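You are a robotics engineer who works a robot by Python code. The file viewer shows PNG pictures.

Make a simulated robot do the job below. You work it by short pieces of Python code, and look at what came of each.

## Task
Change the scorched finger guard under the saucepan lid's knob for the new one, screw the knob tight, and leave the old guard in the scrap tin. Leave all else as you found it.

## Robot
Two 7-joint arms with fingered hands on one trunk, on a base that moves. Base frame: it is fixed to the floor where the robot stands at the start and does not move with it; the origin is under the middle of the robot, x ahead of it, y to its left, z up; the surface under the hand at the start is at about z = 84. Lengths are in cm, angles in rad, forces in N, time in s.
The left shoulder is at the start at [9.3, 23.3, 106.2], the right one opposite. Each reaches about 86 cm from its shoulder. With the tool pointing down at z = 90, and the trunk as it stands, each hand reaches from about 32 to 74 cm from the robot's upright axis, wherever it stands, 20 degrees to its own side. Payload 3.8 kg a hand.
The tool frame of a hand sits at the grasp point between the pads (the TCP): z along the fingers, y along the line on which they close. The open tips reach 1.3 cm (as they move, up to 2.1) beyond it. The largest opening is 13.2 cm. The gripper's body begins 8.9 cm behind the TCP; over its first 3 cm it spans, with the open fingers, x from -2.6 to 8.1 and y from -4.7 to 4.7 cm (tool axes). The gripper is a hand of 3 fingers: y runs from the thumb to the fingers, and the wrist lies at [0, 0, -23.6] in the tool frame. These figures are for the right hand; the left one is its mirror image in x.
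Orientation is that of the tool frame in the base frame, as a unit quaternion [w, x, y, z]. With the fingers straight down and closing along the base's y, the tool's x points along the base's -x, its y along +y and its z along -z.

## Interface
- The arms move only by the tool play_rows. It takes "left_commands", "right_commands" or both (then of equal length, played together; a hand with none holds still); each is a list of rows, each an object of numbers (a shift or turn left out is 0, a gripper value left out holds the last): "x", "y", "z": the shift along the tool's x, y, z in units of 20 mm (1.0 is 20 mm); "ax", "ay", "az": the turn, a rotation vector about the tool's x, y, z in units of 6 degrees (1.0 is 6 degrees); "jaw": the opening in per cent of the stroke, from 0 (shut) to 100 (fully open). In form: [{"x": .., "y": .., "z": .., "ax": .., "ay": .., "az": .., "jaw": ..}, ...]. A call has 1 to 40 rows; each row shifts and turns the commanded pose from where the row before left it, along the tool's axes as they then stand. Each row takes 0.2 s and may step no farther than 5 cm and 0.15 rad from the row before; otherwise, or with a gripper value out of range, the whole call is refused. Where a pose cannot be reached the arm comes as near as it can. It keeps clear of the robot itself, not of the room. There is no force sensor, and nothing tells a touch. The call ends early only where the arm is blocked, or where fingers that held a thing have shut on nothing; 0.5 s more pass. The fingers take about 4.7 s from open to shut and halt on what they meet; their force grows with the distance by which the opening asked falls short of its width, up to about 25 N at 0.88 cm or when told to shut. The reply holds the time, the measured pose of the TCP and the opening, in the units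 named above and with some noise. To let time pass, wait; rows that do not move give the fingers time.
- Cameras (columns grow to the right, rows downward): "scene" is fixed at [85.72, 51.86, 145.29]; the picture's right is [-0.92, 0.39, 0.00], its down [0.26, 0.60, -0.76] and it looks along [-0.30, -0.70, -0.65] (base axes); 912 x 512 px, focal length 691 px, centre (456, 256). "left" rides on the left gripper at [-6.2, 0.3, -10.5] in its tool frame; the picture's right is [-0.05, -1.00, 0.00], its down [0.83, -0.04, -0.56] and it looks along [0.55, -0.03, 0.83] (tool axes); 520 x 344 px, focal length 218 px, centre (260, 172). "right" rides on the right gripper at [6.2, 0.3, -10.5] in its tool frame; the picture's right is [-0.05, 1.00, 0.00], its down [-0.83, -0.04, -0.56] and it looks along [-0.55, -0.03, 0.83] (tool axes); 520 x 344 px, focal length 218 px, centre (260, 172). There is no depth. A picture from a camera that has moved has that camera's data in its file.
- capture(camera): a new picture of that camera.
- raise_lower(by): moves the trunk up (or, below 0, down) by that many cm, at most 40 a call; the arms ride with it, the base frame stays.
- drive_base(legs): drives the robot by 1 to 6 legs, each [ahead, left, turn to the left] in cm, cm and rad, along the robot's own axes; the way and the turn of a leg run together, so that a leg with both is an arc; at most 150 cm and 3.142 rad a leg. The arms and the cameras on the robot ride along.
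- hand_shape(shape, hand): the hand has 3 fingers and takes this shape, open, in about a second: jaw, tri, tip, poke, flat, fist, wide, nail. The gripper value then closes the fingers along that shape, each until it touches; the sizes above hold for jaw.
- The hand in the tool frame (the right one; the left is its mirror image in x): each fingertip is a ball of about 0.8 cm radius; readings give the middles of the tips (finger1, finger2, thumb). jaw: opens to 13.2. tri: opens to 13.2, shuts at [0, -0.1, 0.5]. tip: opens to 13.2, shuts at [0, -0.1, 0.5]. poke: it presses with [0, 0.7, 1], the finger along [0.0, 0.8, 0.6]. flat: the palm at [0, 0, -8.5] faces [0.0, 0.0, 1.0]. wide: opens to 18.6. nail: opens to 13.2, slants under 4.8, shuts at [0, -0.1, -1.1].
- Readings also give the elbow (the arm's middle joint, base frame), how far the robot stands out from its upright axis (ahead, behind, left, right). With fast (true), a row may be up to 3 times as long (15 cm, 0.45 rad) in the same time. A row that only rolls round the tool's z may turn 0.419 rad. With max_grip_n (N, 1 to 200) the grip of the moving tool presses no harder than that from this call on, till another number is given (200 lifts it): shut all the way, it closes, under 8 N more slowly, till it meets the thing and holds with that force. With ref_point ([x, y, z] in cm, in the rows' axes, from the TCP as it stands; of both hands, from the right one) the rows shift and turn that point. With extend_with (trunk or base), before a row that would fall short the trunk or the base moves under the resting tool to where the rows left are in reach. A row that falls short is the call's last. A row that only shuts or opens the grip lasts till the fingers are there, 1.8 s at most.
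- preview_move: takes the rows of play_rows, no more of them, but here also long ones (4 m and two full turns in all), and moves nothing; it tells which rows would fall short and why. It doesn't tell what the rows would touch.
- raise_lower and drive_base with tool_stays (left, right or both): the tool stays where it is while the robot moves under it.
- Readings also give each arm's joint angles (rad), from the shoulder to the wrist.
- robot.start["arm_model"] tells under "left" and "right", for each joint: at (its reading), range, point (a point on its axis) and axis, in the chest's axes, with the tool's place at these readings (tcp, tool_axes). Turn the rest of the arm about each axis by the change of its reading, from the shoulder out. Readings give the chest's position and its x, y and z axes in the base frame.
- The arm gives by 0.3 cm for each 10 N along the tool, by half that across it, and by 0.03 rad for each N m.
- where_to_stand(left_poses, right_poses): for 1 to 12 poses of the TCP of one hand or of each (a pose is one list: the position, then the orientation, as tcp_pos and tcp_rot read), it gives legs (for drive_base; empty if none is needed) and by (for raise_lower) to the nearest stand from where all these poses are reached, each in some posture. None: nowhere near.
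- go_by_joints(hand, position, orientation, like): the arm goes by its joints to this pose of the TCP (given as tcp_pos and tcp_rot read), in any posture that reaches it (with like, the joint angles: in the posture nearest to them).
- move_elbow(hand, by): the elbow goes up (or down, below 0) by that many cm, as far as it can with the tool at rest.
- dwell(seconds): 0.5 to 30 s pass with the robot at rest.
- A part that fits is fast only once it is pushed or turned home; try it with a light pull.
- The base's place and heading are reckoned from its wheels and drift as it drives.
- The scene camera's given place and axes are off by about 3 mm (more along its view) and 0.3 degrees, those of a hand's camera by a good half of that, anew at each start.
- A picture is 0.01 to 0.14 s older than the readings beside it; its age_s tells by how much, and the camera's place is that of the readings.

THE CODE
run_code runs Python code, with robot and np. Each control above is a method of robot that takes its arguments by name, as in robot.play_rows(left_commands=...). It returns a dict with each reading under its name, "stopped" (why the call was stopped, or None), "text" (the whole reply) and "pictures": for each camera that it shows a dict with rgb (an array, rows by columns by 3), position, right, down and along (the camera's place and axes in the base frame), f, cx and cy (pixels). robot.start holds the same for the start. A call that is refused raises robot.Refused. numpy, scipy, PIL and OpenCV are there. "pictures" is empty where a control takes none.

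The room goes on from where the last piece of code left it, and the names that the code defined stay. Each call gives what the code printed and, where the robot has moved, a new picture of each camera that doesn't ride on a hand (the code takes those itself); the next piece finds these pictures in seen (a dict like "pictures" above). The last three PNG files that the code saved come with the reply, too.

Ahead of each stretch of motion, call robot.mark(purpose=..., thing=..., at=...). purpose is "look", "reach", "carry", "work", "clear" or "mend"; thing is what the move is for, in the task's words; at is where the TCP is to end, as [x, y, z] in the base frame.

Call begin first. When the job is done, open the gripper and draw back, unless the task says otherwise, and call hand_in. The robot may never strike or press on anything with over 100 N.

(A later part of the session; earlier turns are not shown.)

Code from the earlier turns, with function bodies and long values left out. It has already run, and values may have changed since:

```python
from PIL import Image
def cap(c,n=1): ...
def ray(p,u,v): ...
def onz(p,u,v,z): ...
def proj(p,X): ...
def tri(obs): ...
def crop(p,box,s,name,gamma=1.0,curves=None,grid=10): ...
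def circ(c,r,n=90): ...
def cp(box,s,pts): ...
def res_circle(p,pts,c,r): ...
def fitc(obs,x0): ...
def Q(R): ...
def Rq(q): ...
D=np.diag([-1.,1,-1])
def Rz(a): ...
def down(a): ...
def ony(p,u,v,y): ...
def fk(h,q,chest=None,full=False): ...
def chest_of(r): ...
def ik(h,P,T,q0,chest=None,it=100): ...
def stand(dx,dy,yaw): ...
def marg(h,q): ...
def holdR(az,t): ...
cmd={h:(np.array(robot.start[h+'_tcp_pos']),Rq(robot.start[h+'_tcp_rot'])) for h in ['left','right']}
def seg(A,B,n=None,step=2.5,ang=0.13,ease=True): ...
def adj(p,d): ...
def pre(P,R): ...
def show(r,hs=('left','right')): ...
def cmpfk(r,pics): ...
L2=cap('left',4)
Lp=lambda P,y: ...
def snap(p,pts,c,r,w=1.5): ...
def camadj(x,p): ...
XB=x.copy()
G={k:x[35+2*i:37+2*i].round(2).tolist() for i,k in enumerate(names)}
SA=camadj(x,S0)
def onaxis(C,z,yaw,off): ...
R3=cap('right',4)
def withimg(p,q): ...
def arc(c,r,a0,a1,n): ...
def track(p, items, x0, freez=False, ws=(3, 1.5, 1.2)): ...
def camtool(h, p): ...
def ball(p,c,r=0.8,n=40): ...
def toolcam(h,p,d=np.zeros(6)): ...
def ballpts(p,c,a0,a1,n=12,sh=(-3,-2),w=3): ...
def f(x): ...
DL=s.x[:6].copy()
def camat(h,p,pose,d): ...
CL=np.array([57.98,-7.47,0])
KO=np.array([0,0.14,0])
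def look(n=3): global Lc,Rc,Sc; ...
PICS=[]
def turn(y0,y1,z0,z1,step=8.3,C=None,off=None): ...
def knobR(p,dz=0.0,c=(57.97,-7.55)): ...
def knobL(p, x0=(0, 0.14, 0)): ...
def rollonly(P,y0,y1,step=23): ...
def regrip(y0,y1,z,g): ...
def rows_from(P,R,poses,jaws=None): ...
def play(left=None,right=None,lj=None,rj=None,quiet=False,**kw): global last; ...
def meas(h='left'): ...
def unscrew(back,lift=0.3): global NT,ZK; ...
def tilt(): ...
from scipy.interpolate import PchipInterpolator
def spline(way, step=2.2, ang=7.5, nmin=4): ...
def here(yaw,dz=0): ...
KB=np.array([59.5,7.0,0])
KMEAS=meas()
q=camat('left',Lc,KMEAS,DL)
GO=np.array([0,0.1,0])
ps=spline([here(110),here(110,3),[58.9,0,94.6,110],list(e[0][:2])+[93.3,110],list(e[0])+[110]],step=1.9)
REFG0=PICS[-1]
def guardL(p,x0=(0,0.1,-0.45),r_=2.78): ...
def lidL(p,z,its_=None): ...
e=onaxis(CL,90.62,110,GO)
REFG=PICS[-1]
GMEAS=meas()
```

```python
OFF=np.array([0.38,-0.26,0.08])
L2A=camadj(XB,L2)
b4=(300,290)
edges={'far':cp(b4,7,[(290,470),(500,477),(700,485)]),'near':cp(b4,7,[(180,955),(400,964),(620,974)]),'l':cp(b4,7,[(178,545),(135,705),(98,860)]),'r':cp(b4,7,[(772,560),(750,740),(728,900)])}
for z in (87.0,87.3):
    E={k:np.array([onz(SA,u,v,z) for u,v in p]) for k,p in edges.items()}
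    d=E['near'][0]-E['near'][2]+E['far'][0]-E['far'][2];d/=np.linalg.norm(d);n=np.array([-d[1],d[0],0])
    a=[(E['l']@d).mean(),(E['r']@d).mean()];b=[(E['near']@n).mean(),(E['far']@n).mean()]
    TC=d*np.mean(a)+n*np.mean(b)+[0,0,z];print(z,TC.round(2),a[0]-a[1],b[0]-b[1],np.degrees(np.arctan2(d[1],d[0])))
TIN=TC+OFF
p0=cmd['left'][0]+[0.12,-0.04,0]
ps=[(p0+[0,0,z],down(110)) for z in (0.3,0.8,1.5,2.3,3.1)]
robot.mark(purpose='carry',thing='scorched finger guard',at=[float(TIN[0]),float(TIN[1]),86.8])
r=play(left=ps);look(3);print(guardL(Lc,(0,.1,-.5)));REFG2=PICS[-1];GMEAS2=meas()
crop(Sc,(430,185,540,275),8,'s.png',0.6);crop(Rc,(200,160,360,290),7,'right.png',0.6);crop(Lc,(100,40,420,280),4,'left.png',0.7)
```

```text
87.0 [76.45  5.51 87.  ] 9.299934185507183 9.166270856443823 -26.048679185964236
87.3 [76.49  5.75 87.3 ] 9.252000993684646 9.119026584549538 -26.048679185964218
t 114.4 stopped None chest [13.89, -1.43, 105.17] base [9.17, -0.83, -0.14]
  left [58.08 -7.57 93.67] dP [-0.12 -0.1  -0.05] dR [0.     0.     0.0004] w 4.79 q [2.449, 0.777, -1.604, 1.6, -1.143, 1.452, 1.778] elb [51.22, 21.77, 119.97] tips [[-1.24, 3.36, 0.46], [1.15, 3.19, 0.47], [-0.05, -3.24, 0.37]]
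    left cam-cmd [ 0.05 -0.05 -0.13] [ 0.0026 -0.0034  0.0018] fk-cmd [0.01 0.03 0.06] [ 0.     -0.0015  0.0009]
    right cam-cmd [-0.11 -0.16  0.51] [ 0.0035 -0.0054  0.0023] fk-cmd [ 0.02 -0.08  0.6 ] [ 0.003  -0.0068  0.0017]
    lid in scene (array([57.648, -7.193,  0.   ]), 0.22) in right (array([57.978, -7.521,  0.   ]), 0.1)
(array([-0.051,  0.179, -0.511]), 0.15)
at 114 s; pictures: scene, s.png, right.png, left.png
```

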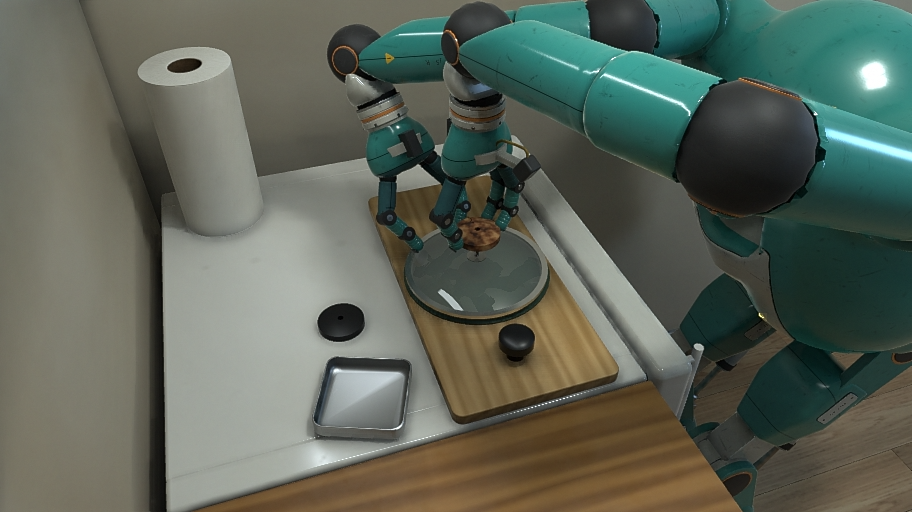

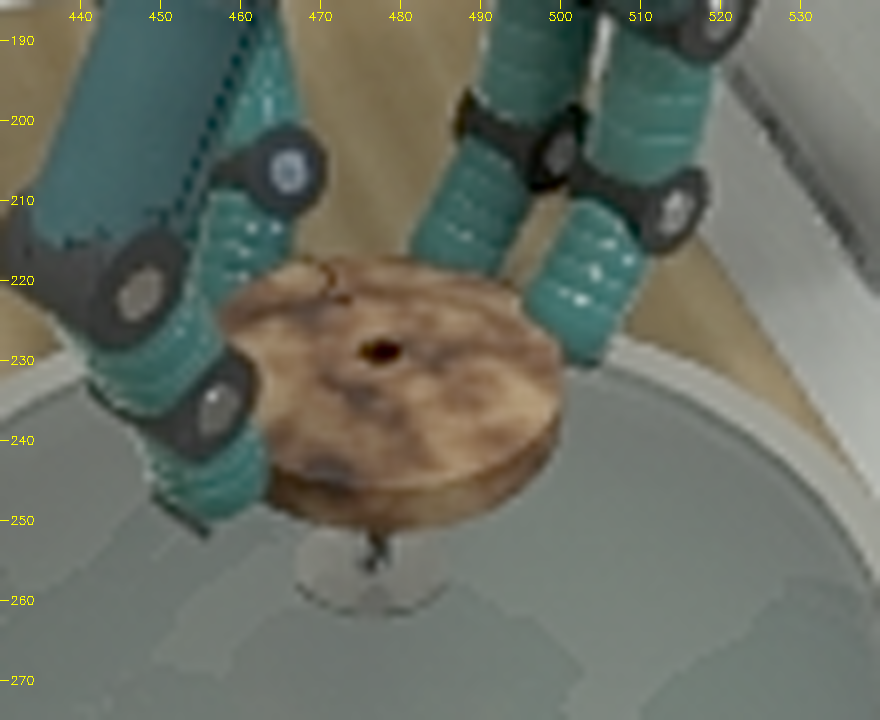

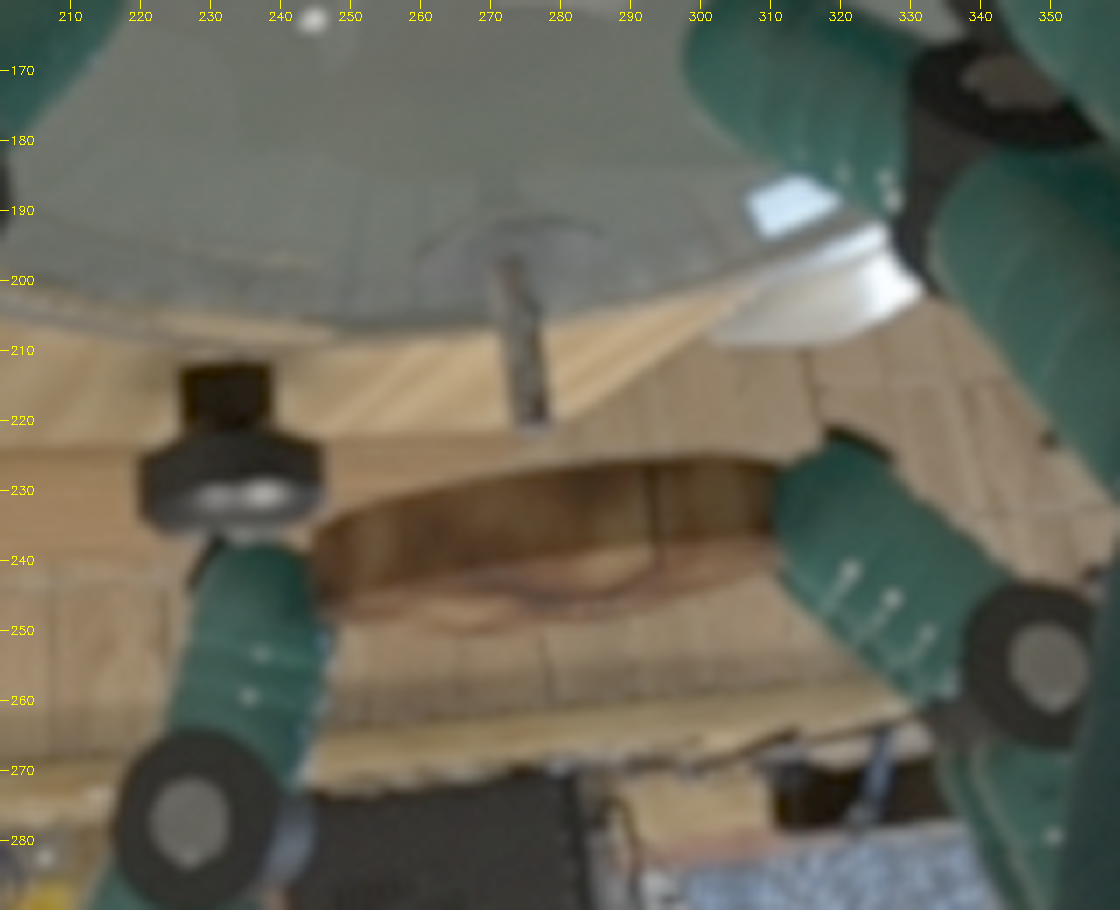

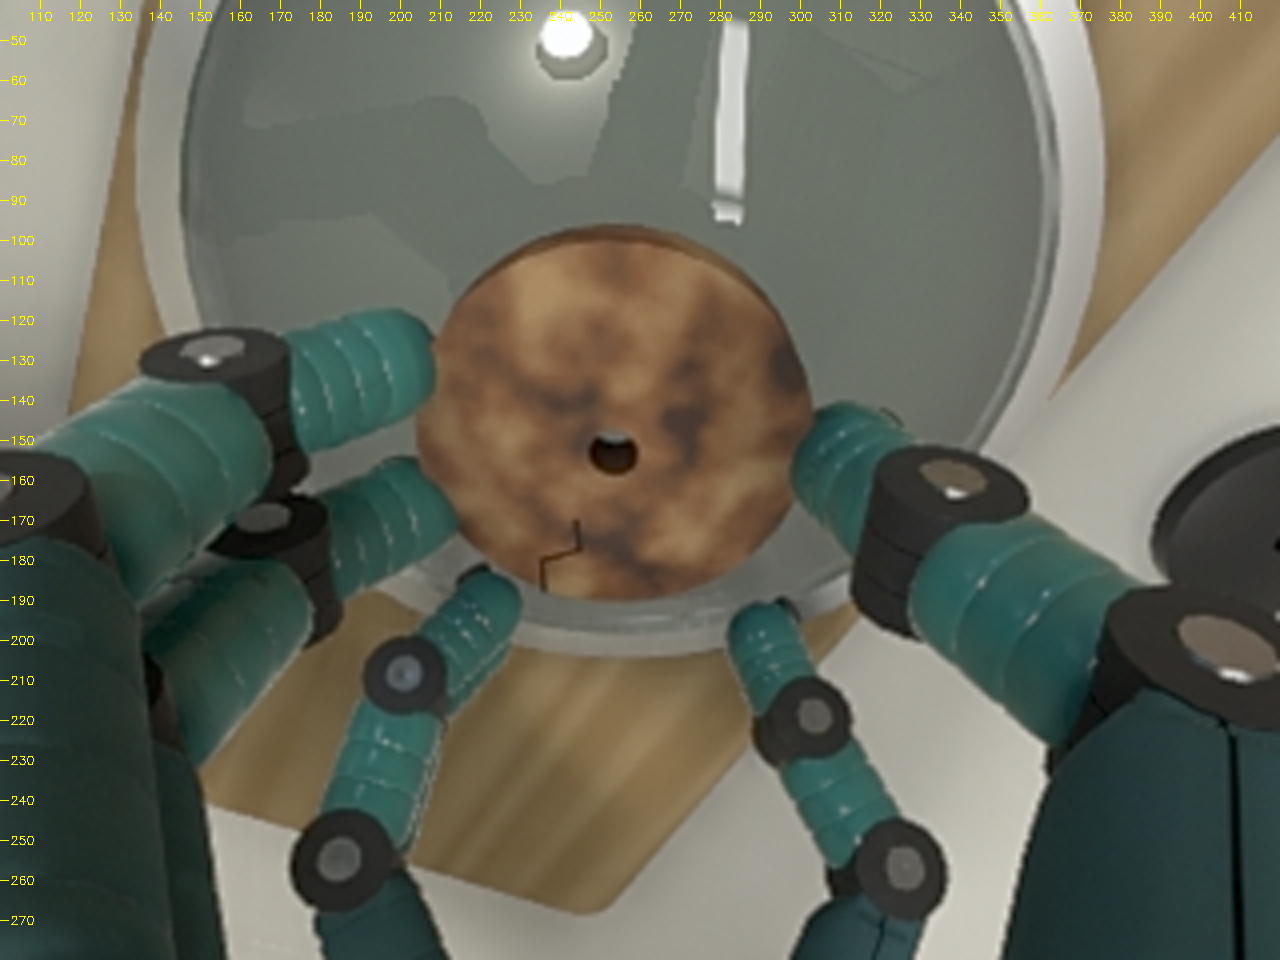

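```python
ud=np.array([np.cos(np.radians(19)),np.sin(np.radians(19)),0])
TIN=np.array([76.85,5.35,0]);t=TIN+0.5*ud
ps=spline([here(110),[66,-2.5,93.8,110],[t[0]-1.2,t[1]-.8,91.5,109],[t[0],t[1],89.2,109]])
r=play(left=ps);look(3);print(guardL(Lc,(0,.1,-.5)))
def square(c,z,s=9.2,a=-26):
    t=np.linspace(-.5,.5,25);o=np.ones(25)*.5
    return np.array([c[0],c[1],z])+np.concatenate([np.stack([x,y,0*t],1) for x,y in ((t,o),(t,-o),(o,t),(-o,t))])*s@Rz(a).T
q=camat('left',Lc,meas(),DL)
crop(q,(100,0,420,320),3,'left.png',0.7,[square(TIN,87.2),square(TIN,85.2,8.6),circ([75.95,-6.9,86.0],2.75)])
crop(Sc,(280,280,450,450),6,'s.png',0.7);crop(Rc,(20,110,200,270),6,'right.png',0.7)
```

```text
t 117.7 stopped None chest [13.92, -1.42, 105.12] base [9.17, -0.83, -0.14]
  left [77.45  5.36 89.02] dP [ 0.13 -0.15 -0.18] dR [ 0.0037 -0.0051 -0.0006] w 4.79 q [2.239, 0.794, -1.662, 0.937, -1.223, 1.511, 1.065] elb [53.16, 23.28, 113.36] tips [[-1.24, 3.36, 0.46], [1.15, 3.19, 0.47], [-0.05, -3.24, 0.37]]
    left cam-cmd [ 0.13 -0.09 -0.27] [ 0.0017 -0.0032  0.0005] fk-cmd [ 0.16 -0.02 -0.21] [ 0.0002 -0.0055  0.0019]
    right cam-cmd [-0.05 -0.14  0.51] [ 0.002  -0.0046  0.0035] fk-cmd [ 0.07 -0.07  0.56] [ 0.0018 -0.0065  0.0024]
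    lid in scene (array([57.638, -7.211,  0.   ]), 0.17) in right (array([57.928, -7.531,  0.   ]), 0.07)
(array([-0.05 ,  0.178, -0.496]), 0.2)
at 118 s; pictures: scene, left.png, s.png, right.png
```

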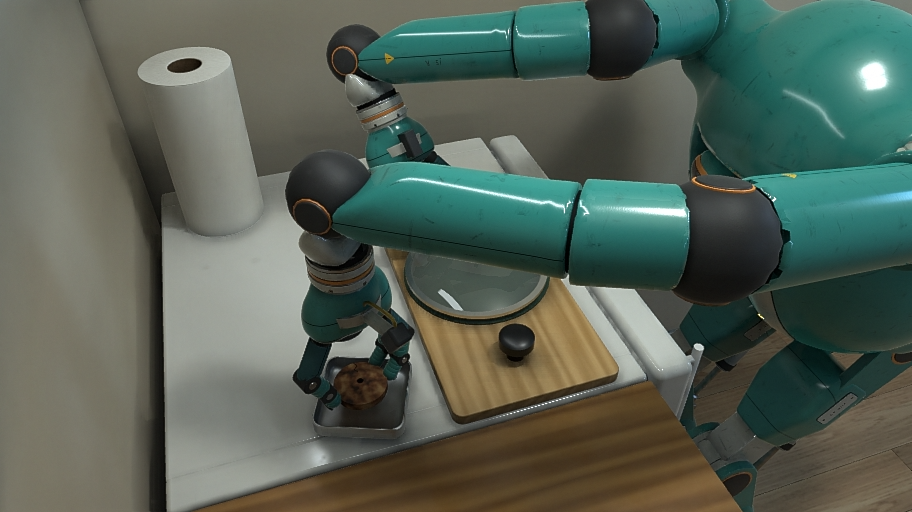

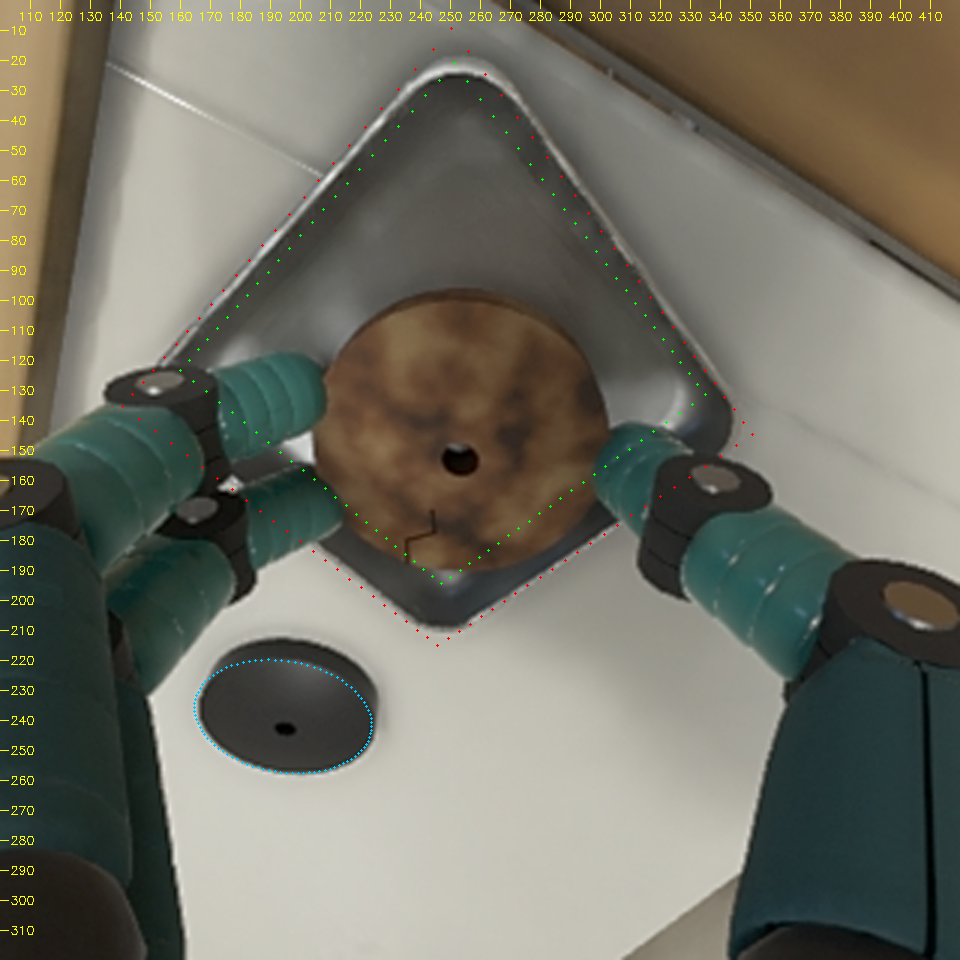

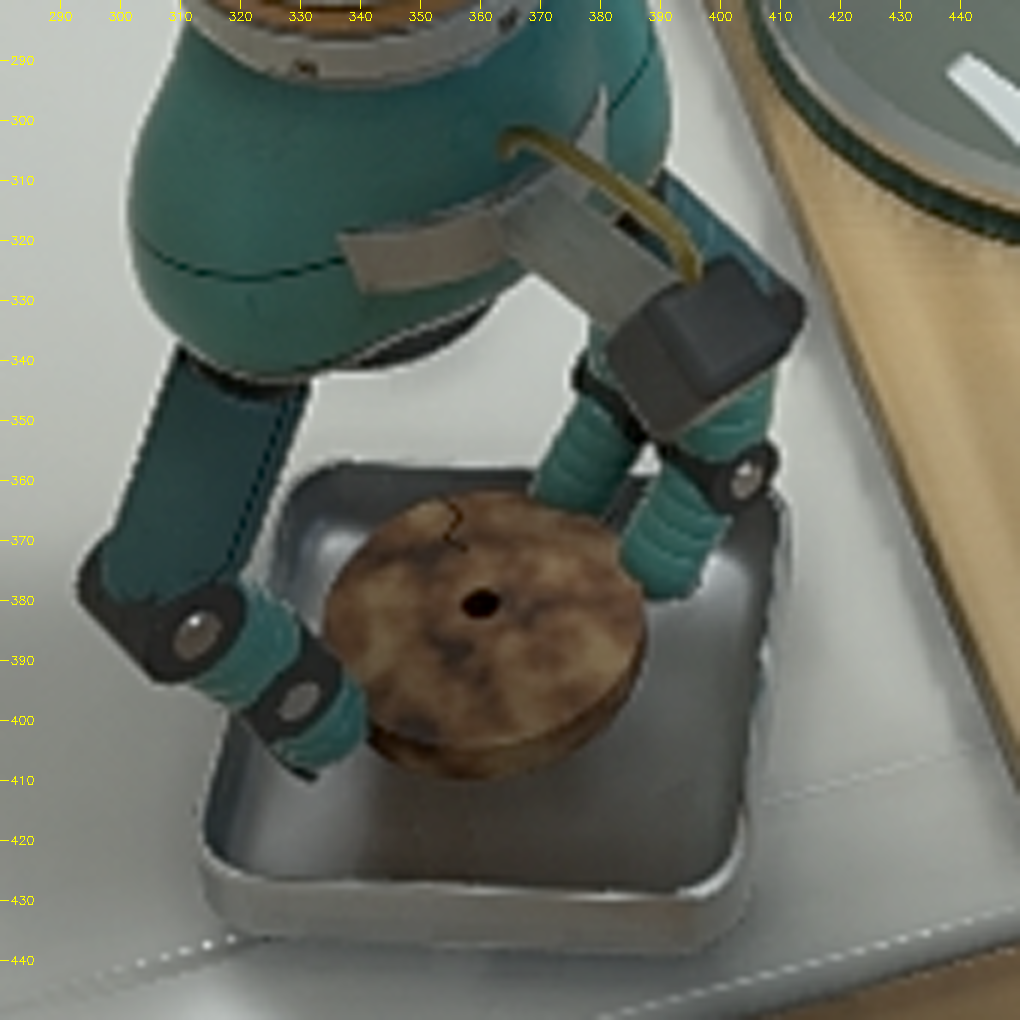

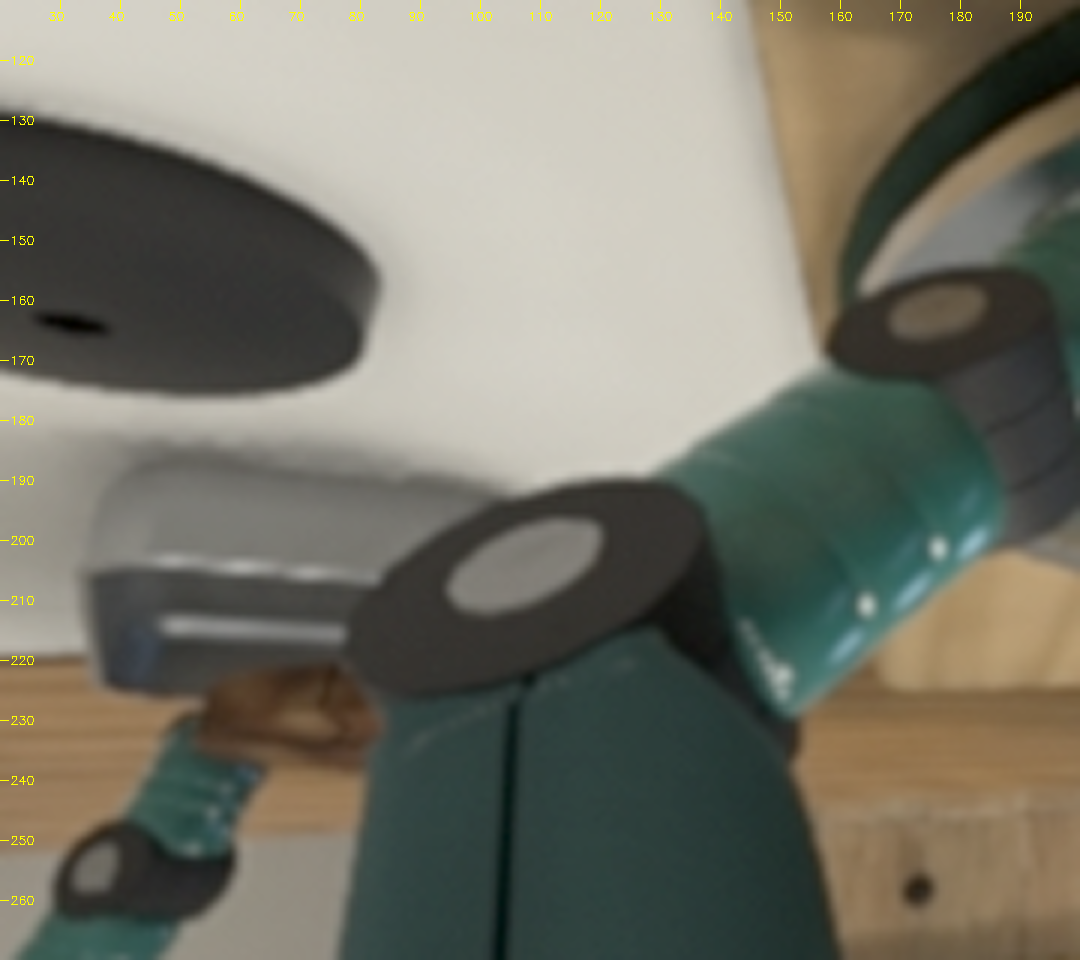

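```python
qT=q
print('new guard',track(qT,[(86.0,2.75,-190,20,24),(85.13,2.75,40,130,12)],[76,-6.9,0],True), tri([(qT,100+285/3,729/3),(adj(SA,np.r_[OFF,0,0,0]),340.4,317.7),(R3,32,164)]))
e=(np.array([77.25,5.7,86.98]),down(109))
r=play(left=[(np.array([77.26,5.66,88.4]),e[1]),(np.array([77.25,5.7,87.6]),e[1]),(np.array([77.25,5.7,87.2]),e[1]),e])
if not r['stopped']:
    robot.mark(purpose='clear',thing='scorched finger guard',at=[float(v) for v in e[0]])
    r=play(left=[cmd['left']],lj=[43])
    NG=np.array([76.03,-6.92,0]);e=onaxis(NG,88.2,110,GO);t=e[0]-[.12,-.08,0]
    ps=spline([here(109),here(109,2.6),[76.8,0,90.3,109.5],[t[0],t[1],89.0,110],[t[0],t[1],88.2,110]],step=1.7)
    robot.mark(purpose='reach',thing='new finger guard',at=[float(t[0]),float(t[1]),86.5])
    r=play(left=ps,lj=[43]*4+[50]*(len(ps)-4));look(4)
    M=meas();q=camat('left',Lc,M,DL);print(M[0],track(q,[(86.0,2.75,-130,-10,20),(85.13,2.75,80,140,12)],[76,-6.9,0],True))
    crop(q,(100,0,420,320),3,'left.png',0.7,[circ([NG[0],NG[1],86.0],2.75)]);crop(Sc,(270,260,450,450),6,'s.png',0.7)
```

```text
new guard (array([76.07 , -6.731,  0.115]), 0.09) (array([75.97855931, -7.07486379, 86.14632043]), [array([-0.8, -0.4]), array([-0.1,  0.3]), array([-1.5,  0.2])])
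t 118.9 stopped None chest [13.92, -1.42, 105.12] base [9.17, -0.83, -0.14]
  left [77.3   5.61 86.86] dP [ 0.04 -0.09 -0.12] dR [ 0.0037 -0.0051 -0.0006] w 4.79 q [2.21, 0.801, -1.667, 0.965, -1.236, 1.475, 1.077] elb [53.06, 23.63, 112.2] tips [[-1.24, 3.36, 0.46], [1.15, 3.19, 0.47], [-0.05, -3.24, 0.37]]
t 120.2 stopped None chest [13.9, -1.43, 105.12] base [9.17, -0.83, -0.14]
  left [77.29  5.62 86.89] dP [ 0.03 -0.08 -0.09] dR [ 0.0037 -0.0051 -0.0006] w 5.66 q [2.21, 0.801, -1.667, 0.965, -1.236, 1.475, 1.077] elb [53.06, 23.63, 112.2] tips [[-1.17, 3.67, 0.54], [1.19, 3.58, 0.45], [0.05, -3.68, 0.33]]
t 123.3 stopped None chest [13.91, -1.42, 105.12] base [9.17, -0.83, -0.14]
  left [76.   -6.72 88.15] dP [-0.02  0.09 -0.05] dR [ 0.0021 -0.0039  0.0004] w 6.53 q [2.251, 0.415, -1.632, 0.557, -1.222, 1.562, 1.096] elb [52.27, 11.47, 110.79] tips [[-1.23, 4.11, 0.43], [1.16, 4.1, 0.48], [0.0, -4.2, 0.41]]
    left cam-cmd [ 0.17  0.11 -0.12] [-0.0001 -0.0051  0.0015] fk-cmd [0.2  0.02 0.04] [ 0.0022 -0.0057 -0.    ]
    right cam-cmd [-0.07 -0.14  0.49] [ 0.0039 -0.0067  0.0021] fk-cmd [ 0.04 -0.06  0.54] [ 0.0047 -0.0074 -0.0003]
    lid in scene (array([57.635, -7.205,  0.   ]), 0.2) in right (array([57.946, -7.517,  0.   ]), 0.11)
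[76.13393779 -6.73651827 88.15901992] (array([ 7.5926e+01, -6.8270e+00,  7.5000e-02]), 0.08)
at 123 s; pictures: scene, left.png, s.png
```

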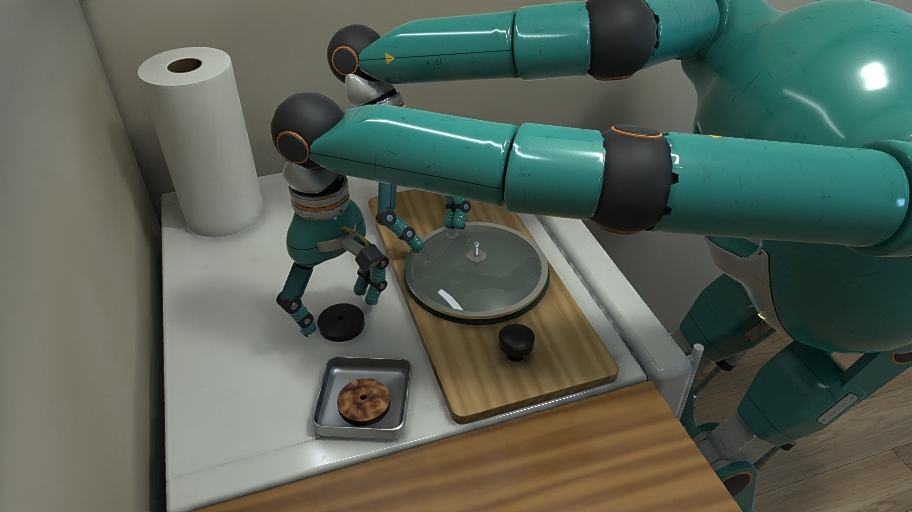

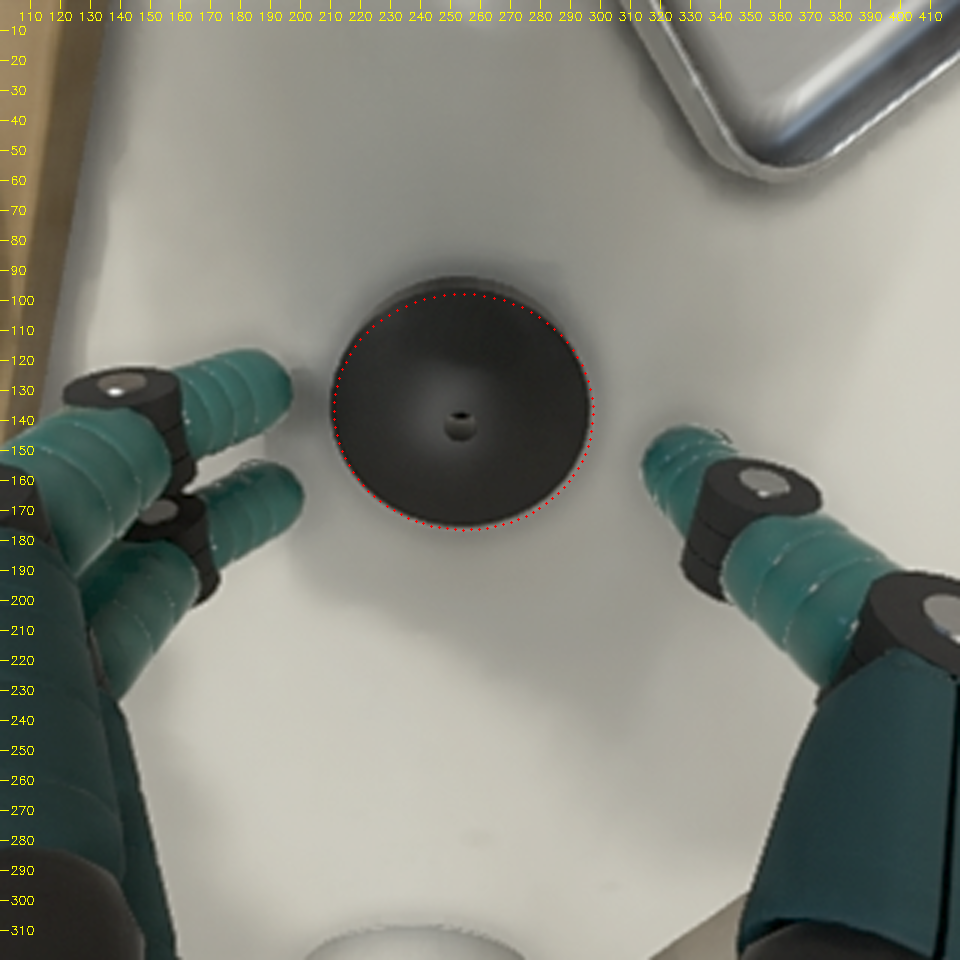

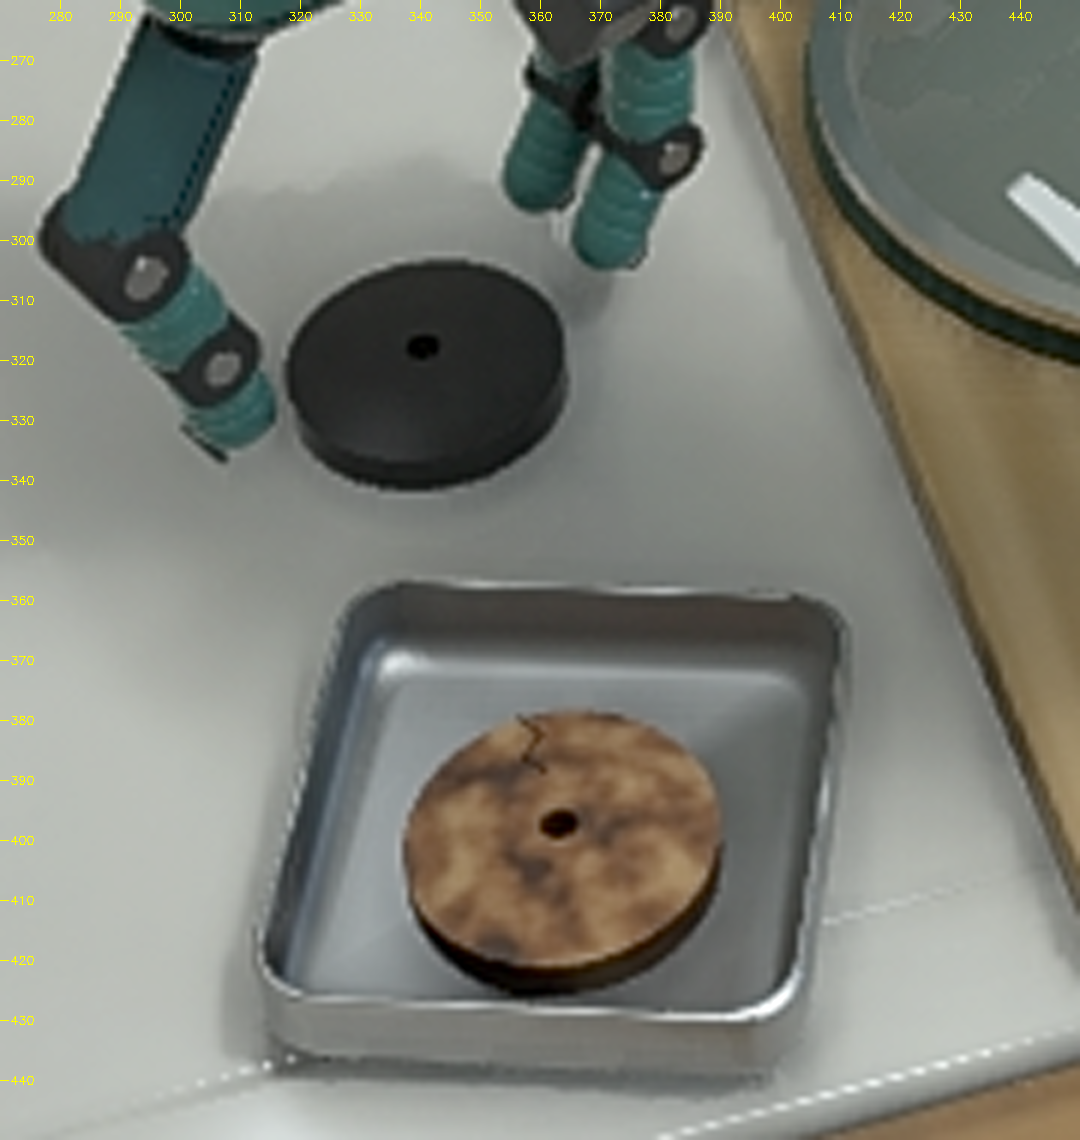

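```python
STUD=PICS[-1]
p0=cmd['left'][0]+[-0.1,-0.06,0];T=down(110)
r=play(left=[(np.array([p0[0],p0[1],z]),T) for z in (87.5,86.9,86.6,86.44)],lj=47);look(4)
print(meas()[0],guardL(Lc,(0,.1,-.5),2.75),'old in grip',guardL(REFG2[2],(0,.1,-.5),2.75))
crop(Lc,(170,80,340,210),6,'left.png',0.6);crop(Sc,(280,270,400,370),8,'s.png',0.6);crop(Rc,(0,100,180,240),6,'right.png',0.6)
```

```text
t 124.6 stopped None chest [13.9, -1.42, 105.12] base [9.17, -0.83, -0.14]
  left [75.93 -6.9  86.48] dP [ 0.02 -0.03  0.04] dR [ 0.0021 -0.0039  0.0032] w 6.12 q [2.227, 0.426, -1.635, 0.599, -1.229, 1.529, 1.119] elb [52.43, 11.83, 110.2] tips [[-1.25, 3.9, 0.46], [1.21, 3.8, 0.51], [0.04, -3.98, 0.38]]
    left cam-cmd [ 0.05 -0.   -0.12] [ 0.0008 -0.0045  0.0023] fk-cmd [0.12 0.04 0.08] [ 0.001  -0.0042  0.0006]
    right cam-cmd [-0.14 -0.05  0.64] [ 0.0014 -0.0045  0.005 ] fk-cmd [ 0.05 -0.07  0.57] [-0.0002 -0.0052  0.003 ]
    lid in scene (array([57.633, -7.205,  0.   ]), 0.17) in right (array([57.96 , -7.525,  0.   ]), 0.11)
[75.97373956 -6.86770941 86.44310364] (array([ 0.024, -0.017, -0.406]), 0.08) old in grip (array([ 0.012,  0.178, -0.397]), 0.15)
at 125 s; pictures: scene, left.png, s.png, right.png
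```

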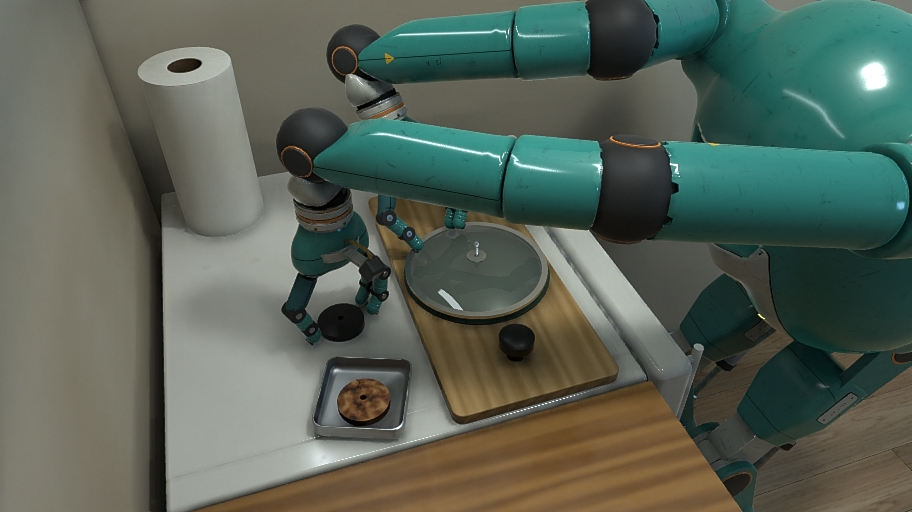

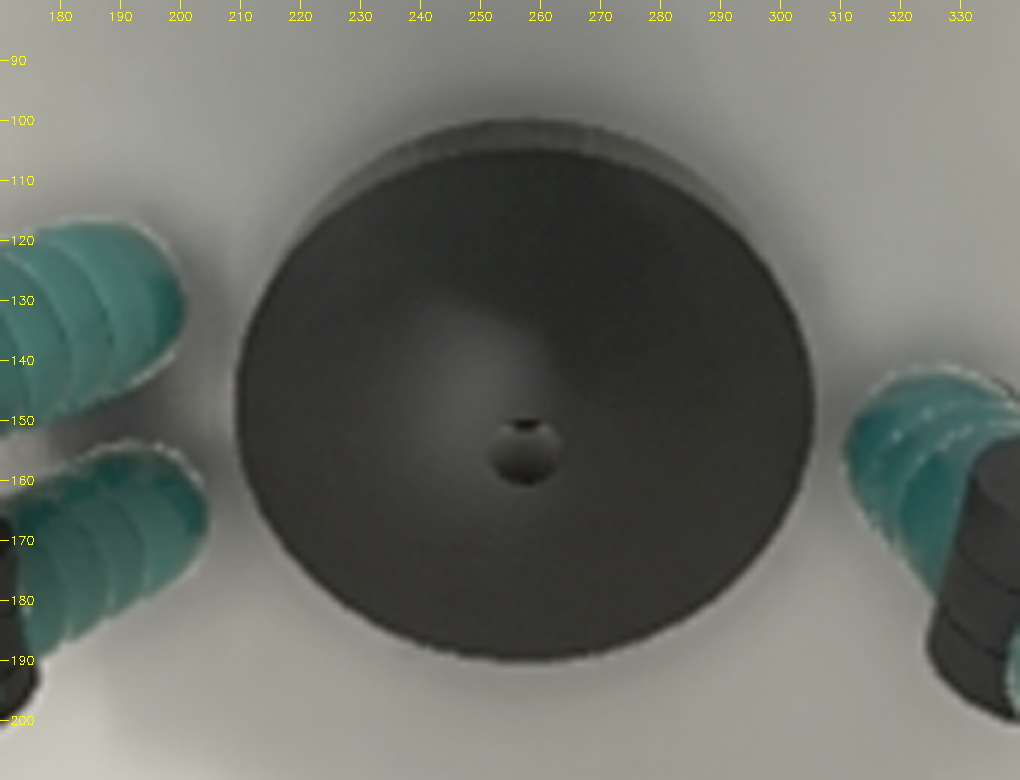

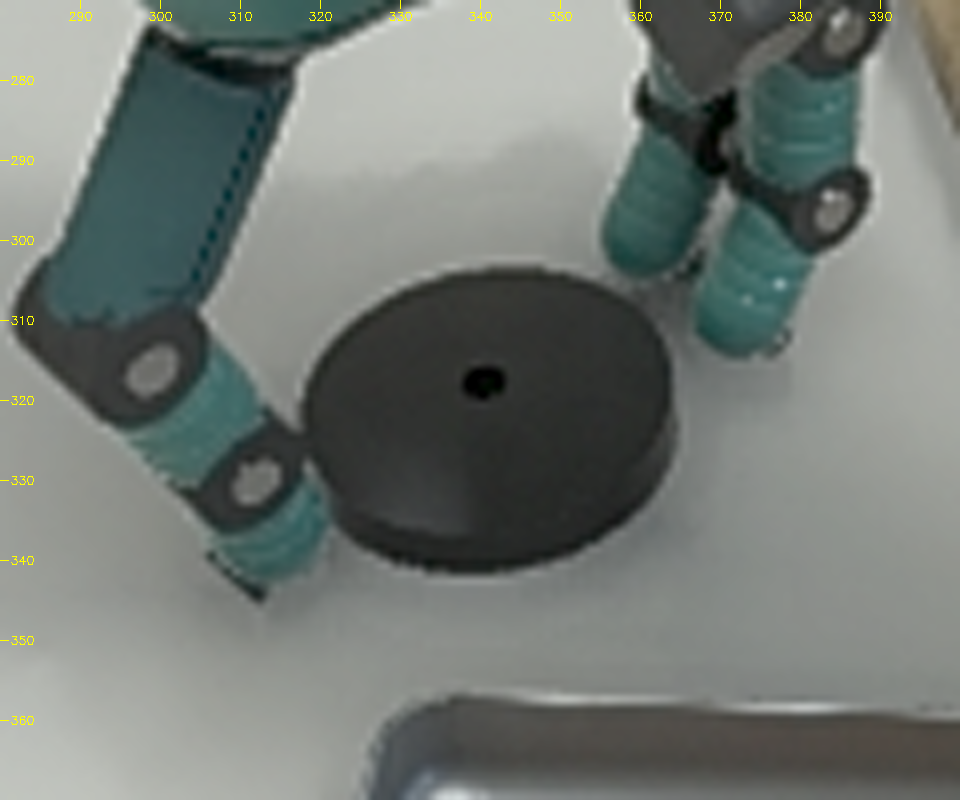

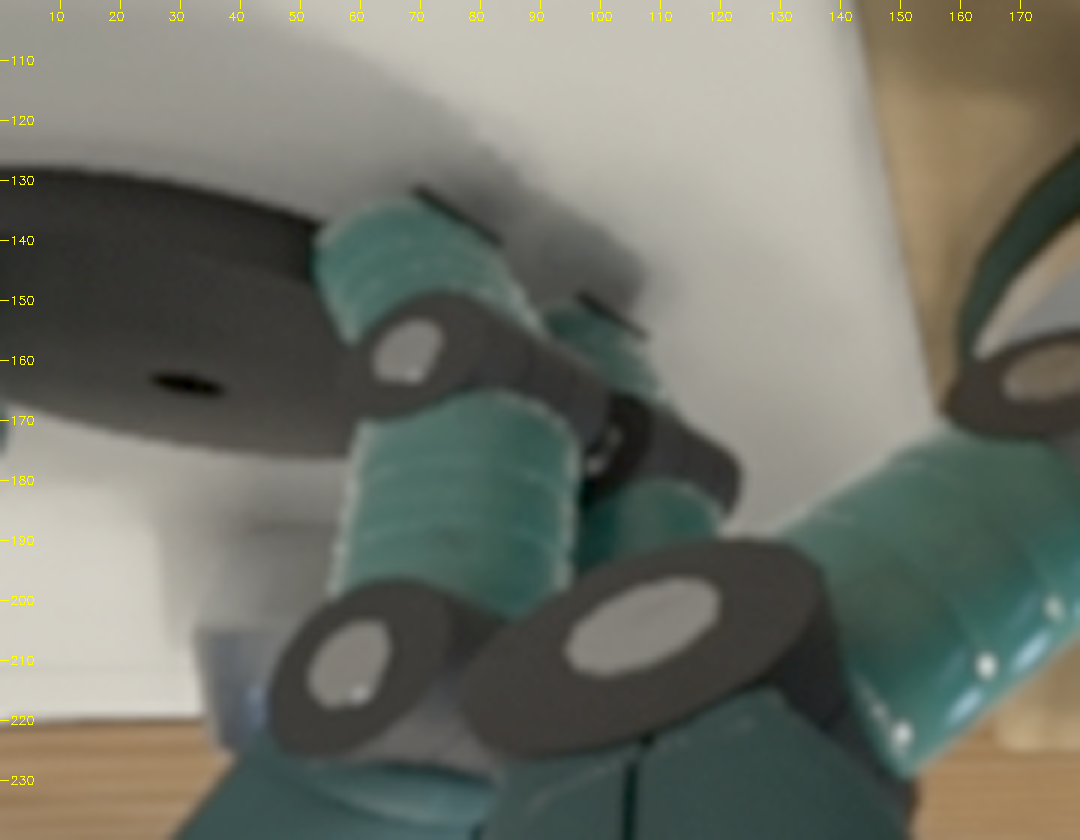

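```python
r=play(left=[cmd['left']],lj=[0],max_grip_n=10)
g=guardL(cap('left',3),(0,.1,-.4),2.75);print(g)
if 4.5<r['left_grip_width']<5.6 and not r['stopped']:
    tgt=np.array([58.10,-7.45,93.45])
    ps=spline([here(110),here(110,1.8),[72.5,-6.6,91.8,110],[66,-6.8,94.0,110],[59,-7.4,93.9,110],list(tgt)+[110]],step=1.8)
    robot.mark(purpose='carry',thing='new finger guard',at=[58.1,-7.45,90.8])
    r=play(left=ps)
look(6)
print(meas()[0],guardL(Lc,(0,.1,-.4),2.75),lidL(Lc,93.45))
print('ref old above',GMEAS2[0],guardL(REFG2[2],(0,.1,-.4),2.75),lidL(REFG2[2],93.7))
print('ref old on',GMEAS[0],guardL(REFG[2],(0,.1,-.4),2.75),lidL(REFG[2],90.8))
print('ref old free',guardL(REFG0[2],(0,.1,-.5),2.75),lidL(REFG0[2],90.85))
crop(Sc,(430,185,540,275),8,'s.png',0.6);crop(Rc,(200,160,360,290),7,'right.png',0.6);crop(Lc,(100,0,420,240),4,'left.png',0.7)
```

```text
t 126.1 stopped None chest [13.9, -1.43, 105.12] base [9.17, -0.83, -0.14]
  left [75.89 -6.88 86.44] dP [-0.02 -0.01 -0.  ] dR [ 0.0016 -0.0011  0.0004] w 4.85 q [2.227, 0.426, -1.635, 0.6, -1.227, 1.529, 1.119] elb [52.66, 11.51, 110.23] tips [[-1.22, 3.31, 0.47], [1.22, 3.33, 0.5], [0.01, -3.19, 0.37]]
(array([ 0.011,  0.138, -0.358]), 0.08)
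t 129.6 stopped None chest [13.74, -1.46, 105.18] base [9.17, -0.83, -0.14]
  left [57.97 -7.45 93.39] dP [-0.12 -0.01 -0.05] dR [ 0.0005 -0.0028  0.0004] w 4.87 q [2.442, 0.775, -1.607, 1.609, -1.152, 1.442, 1.785] elb [51.36, 21.7, 119.62] tips [[-1.22, 3.31, 0.47], [1.22, 3.33, 0.5], [0.01, -3.19, 0.37]]
    left cam-cmd [ 0.02  0.06 -0.17] [ 0.0006 -0.0054  0.    ] fk-cmd [-0.1  -0.08 -0.14] [ 0.0001 -0.0043 -0.0001]
    right cam-cmd [ 0.01 -0.07  0.56] [ 0.0013 -0.0073  0.0013] fk-cmd [-0.08 -0.06  0.52] [ 0.0038 -0.0063  0.0032]
    lid in scene (array([57.639, -7.194,  0.   ]), 0.23) in right (array([57.942, -7.532,  0.   ]), 0.15)
[58.02293674 -7.45122971 93.32249385] (array([ 0.005,  0.123, -0.37 ]), 0.1) (array([ 0.106,  0.152, -5.443]), 0.14)
ref old above [58.18393026 -7.5119905  93.68259469] (array([ 0.012,  0.178, -0.397]), 0.15) (array([ 0.051,  0.179, -5.799]), 0.14)
ref old on [58.23436603 -7.49185772 90.79402764] (array([-0.021,  0.192, -0.467]), 0.17) (array([ 0.107,  0.134, -2.866]), 0.18)
ref old free (array([-0.122,  0.036, -0.627]), 0.27) (array([ 0.072,  0.13 , -2.878]), 0.16)
at 130 s; pictures: scene, s.png, right.png, left.png
```

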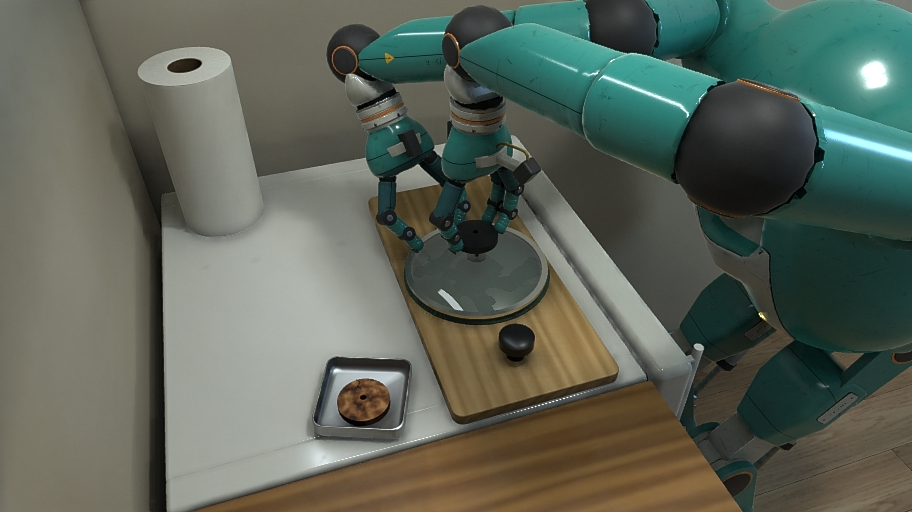

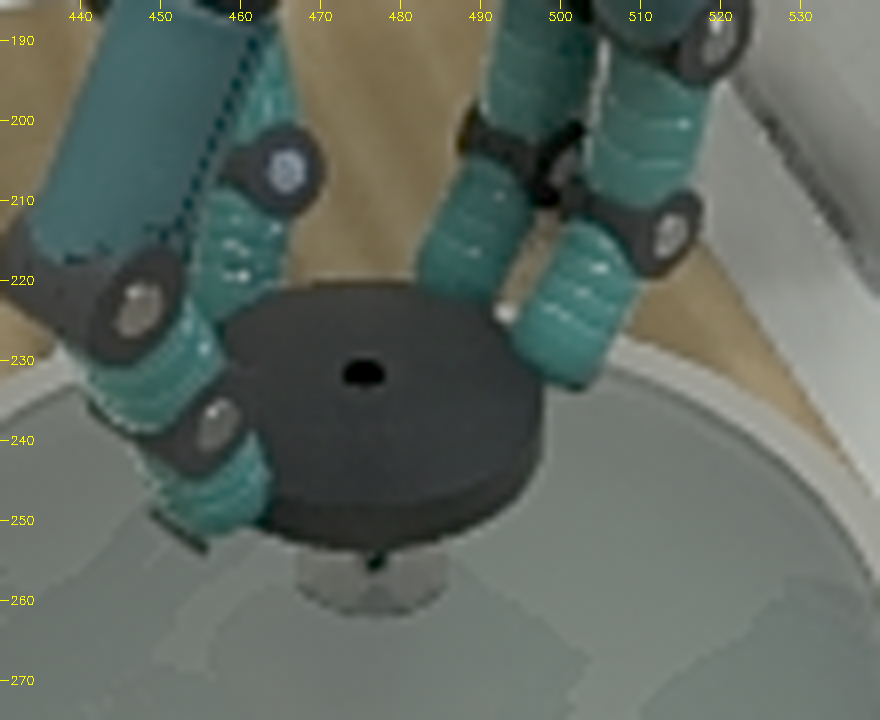

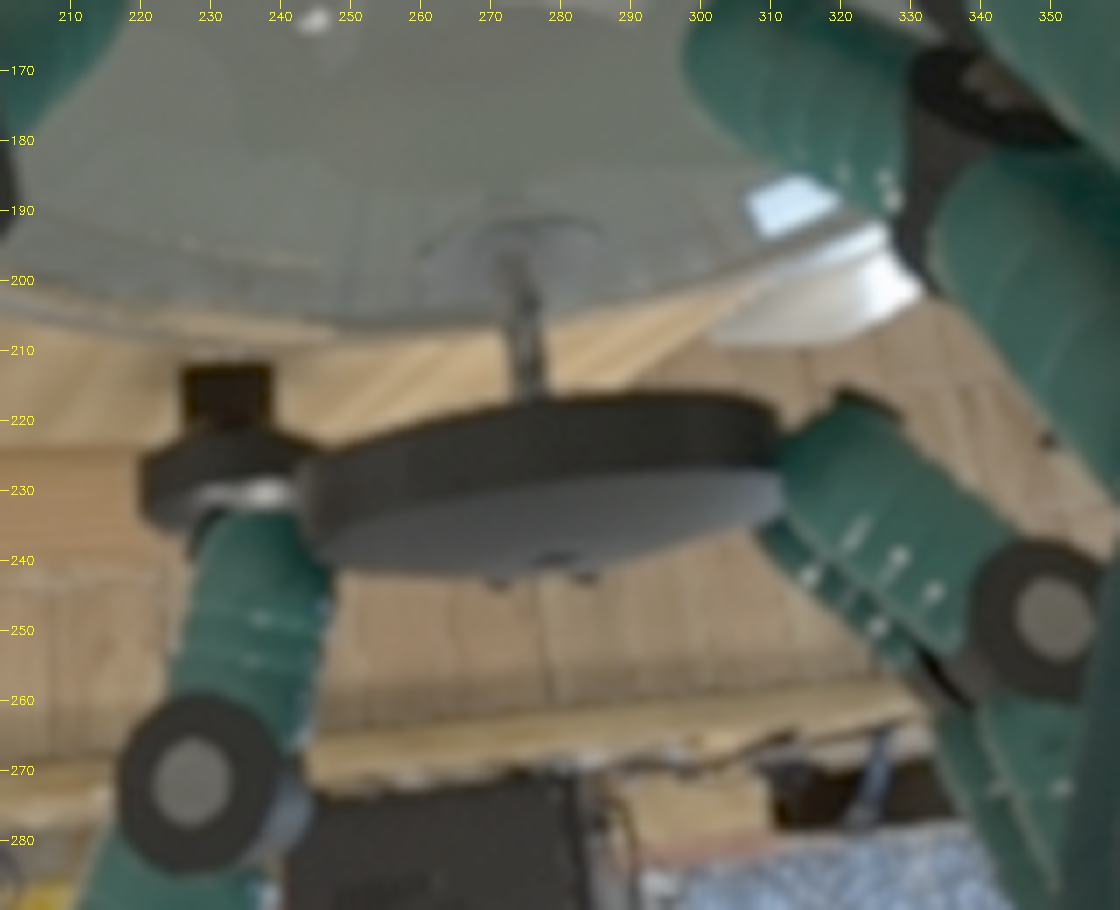

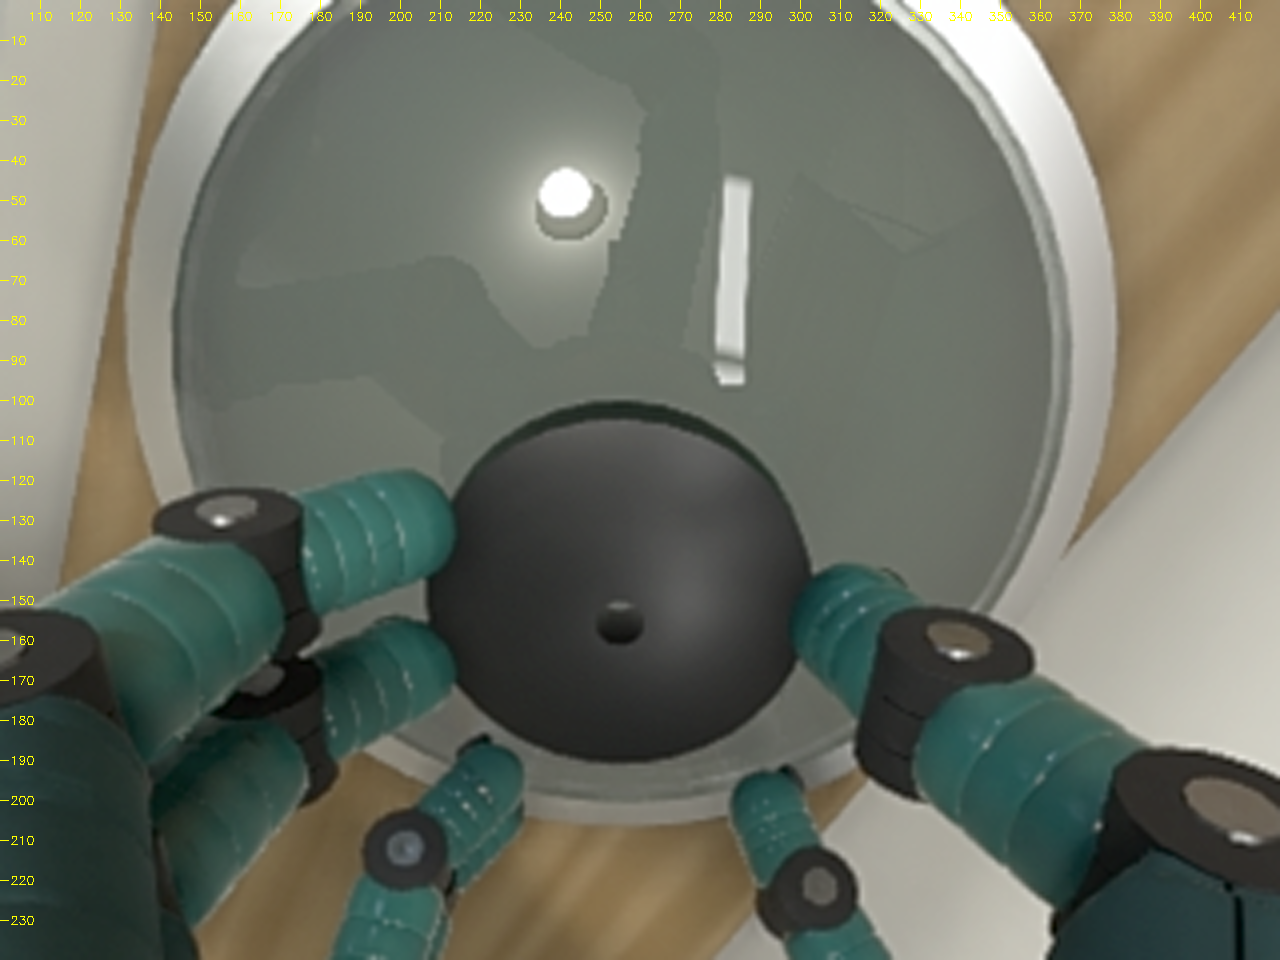

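```python
def strip(ps,box,s,name,gamma=0.6):
    ims=[]
    for p in ps:
        crop(p,box,s,'/tmp/t.png',gamma,grid=5);ims.append(np.array(Image.open('/tmp/t.png')))
    Image.fromarray(np.hstack(ims)).save(name)
strip([STUD[4],REFG0[4],REFG2[4],Sc],(466,222,488,266),18,'s.png')
strip([STUD[3],REFG0[3],REFG2[3],Sc],(264,190,290,250),15,'right.png')
strip([REFG0[2],REFG[2],REFG2[2],Sc and Lc],(243,140,268,172),16,'left.png')
```

```text
at 130 s; pictures: right.png, t.png, left.png
```

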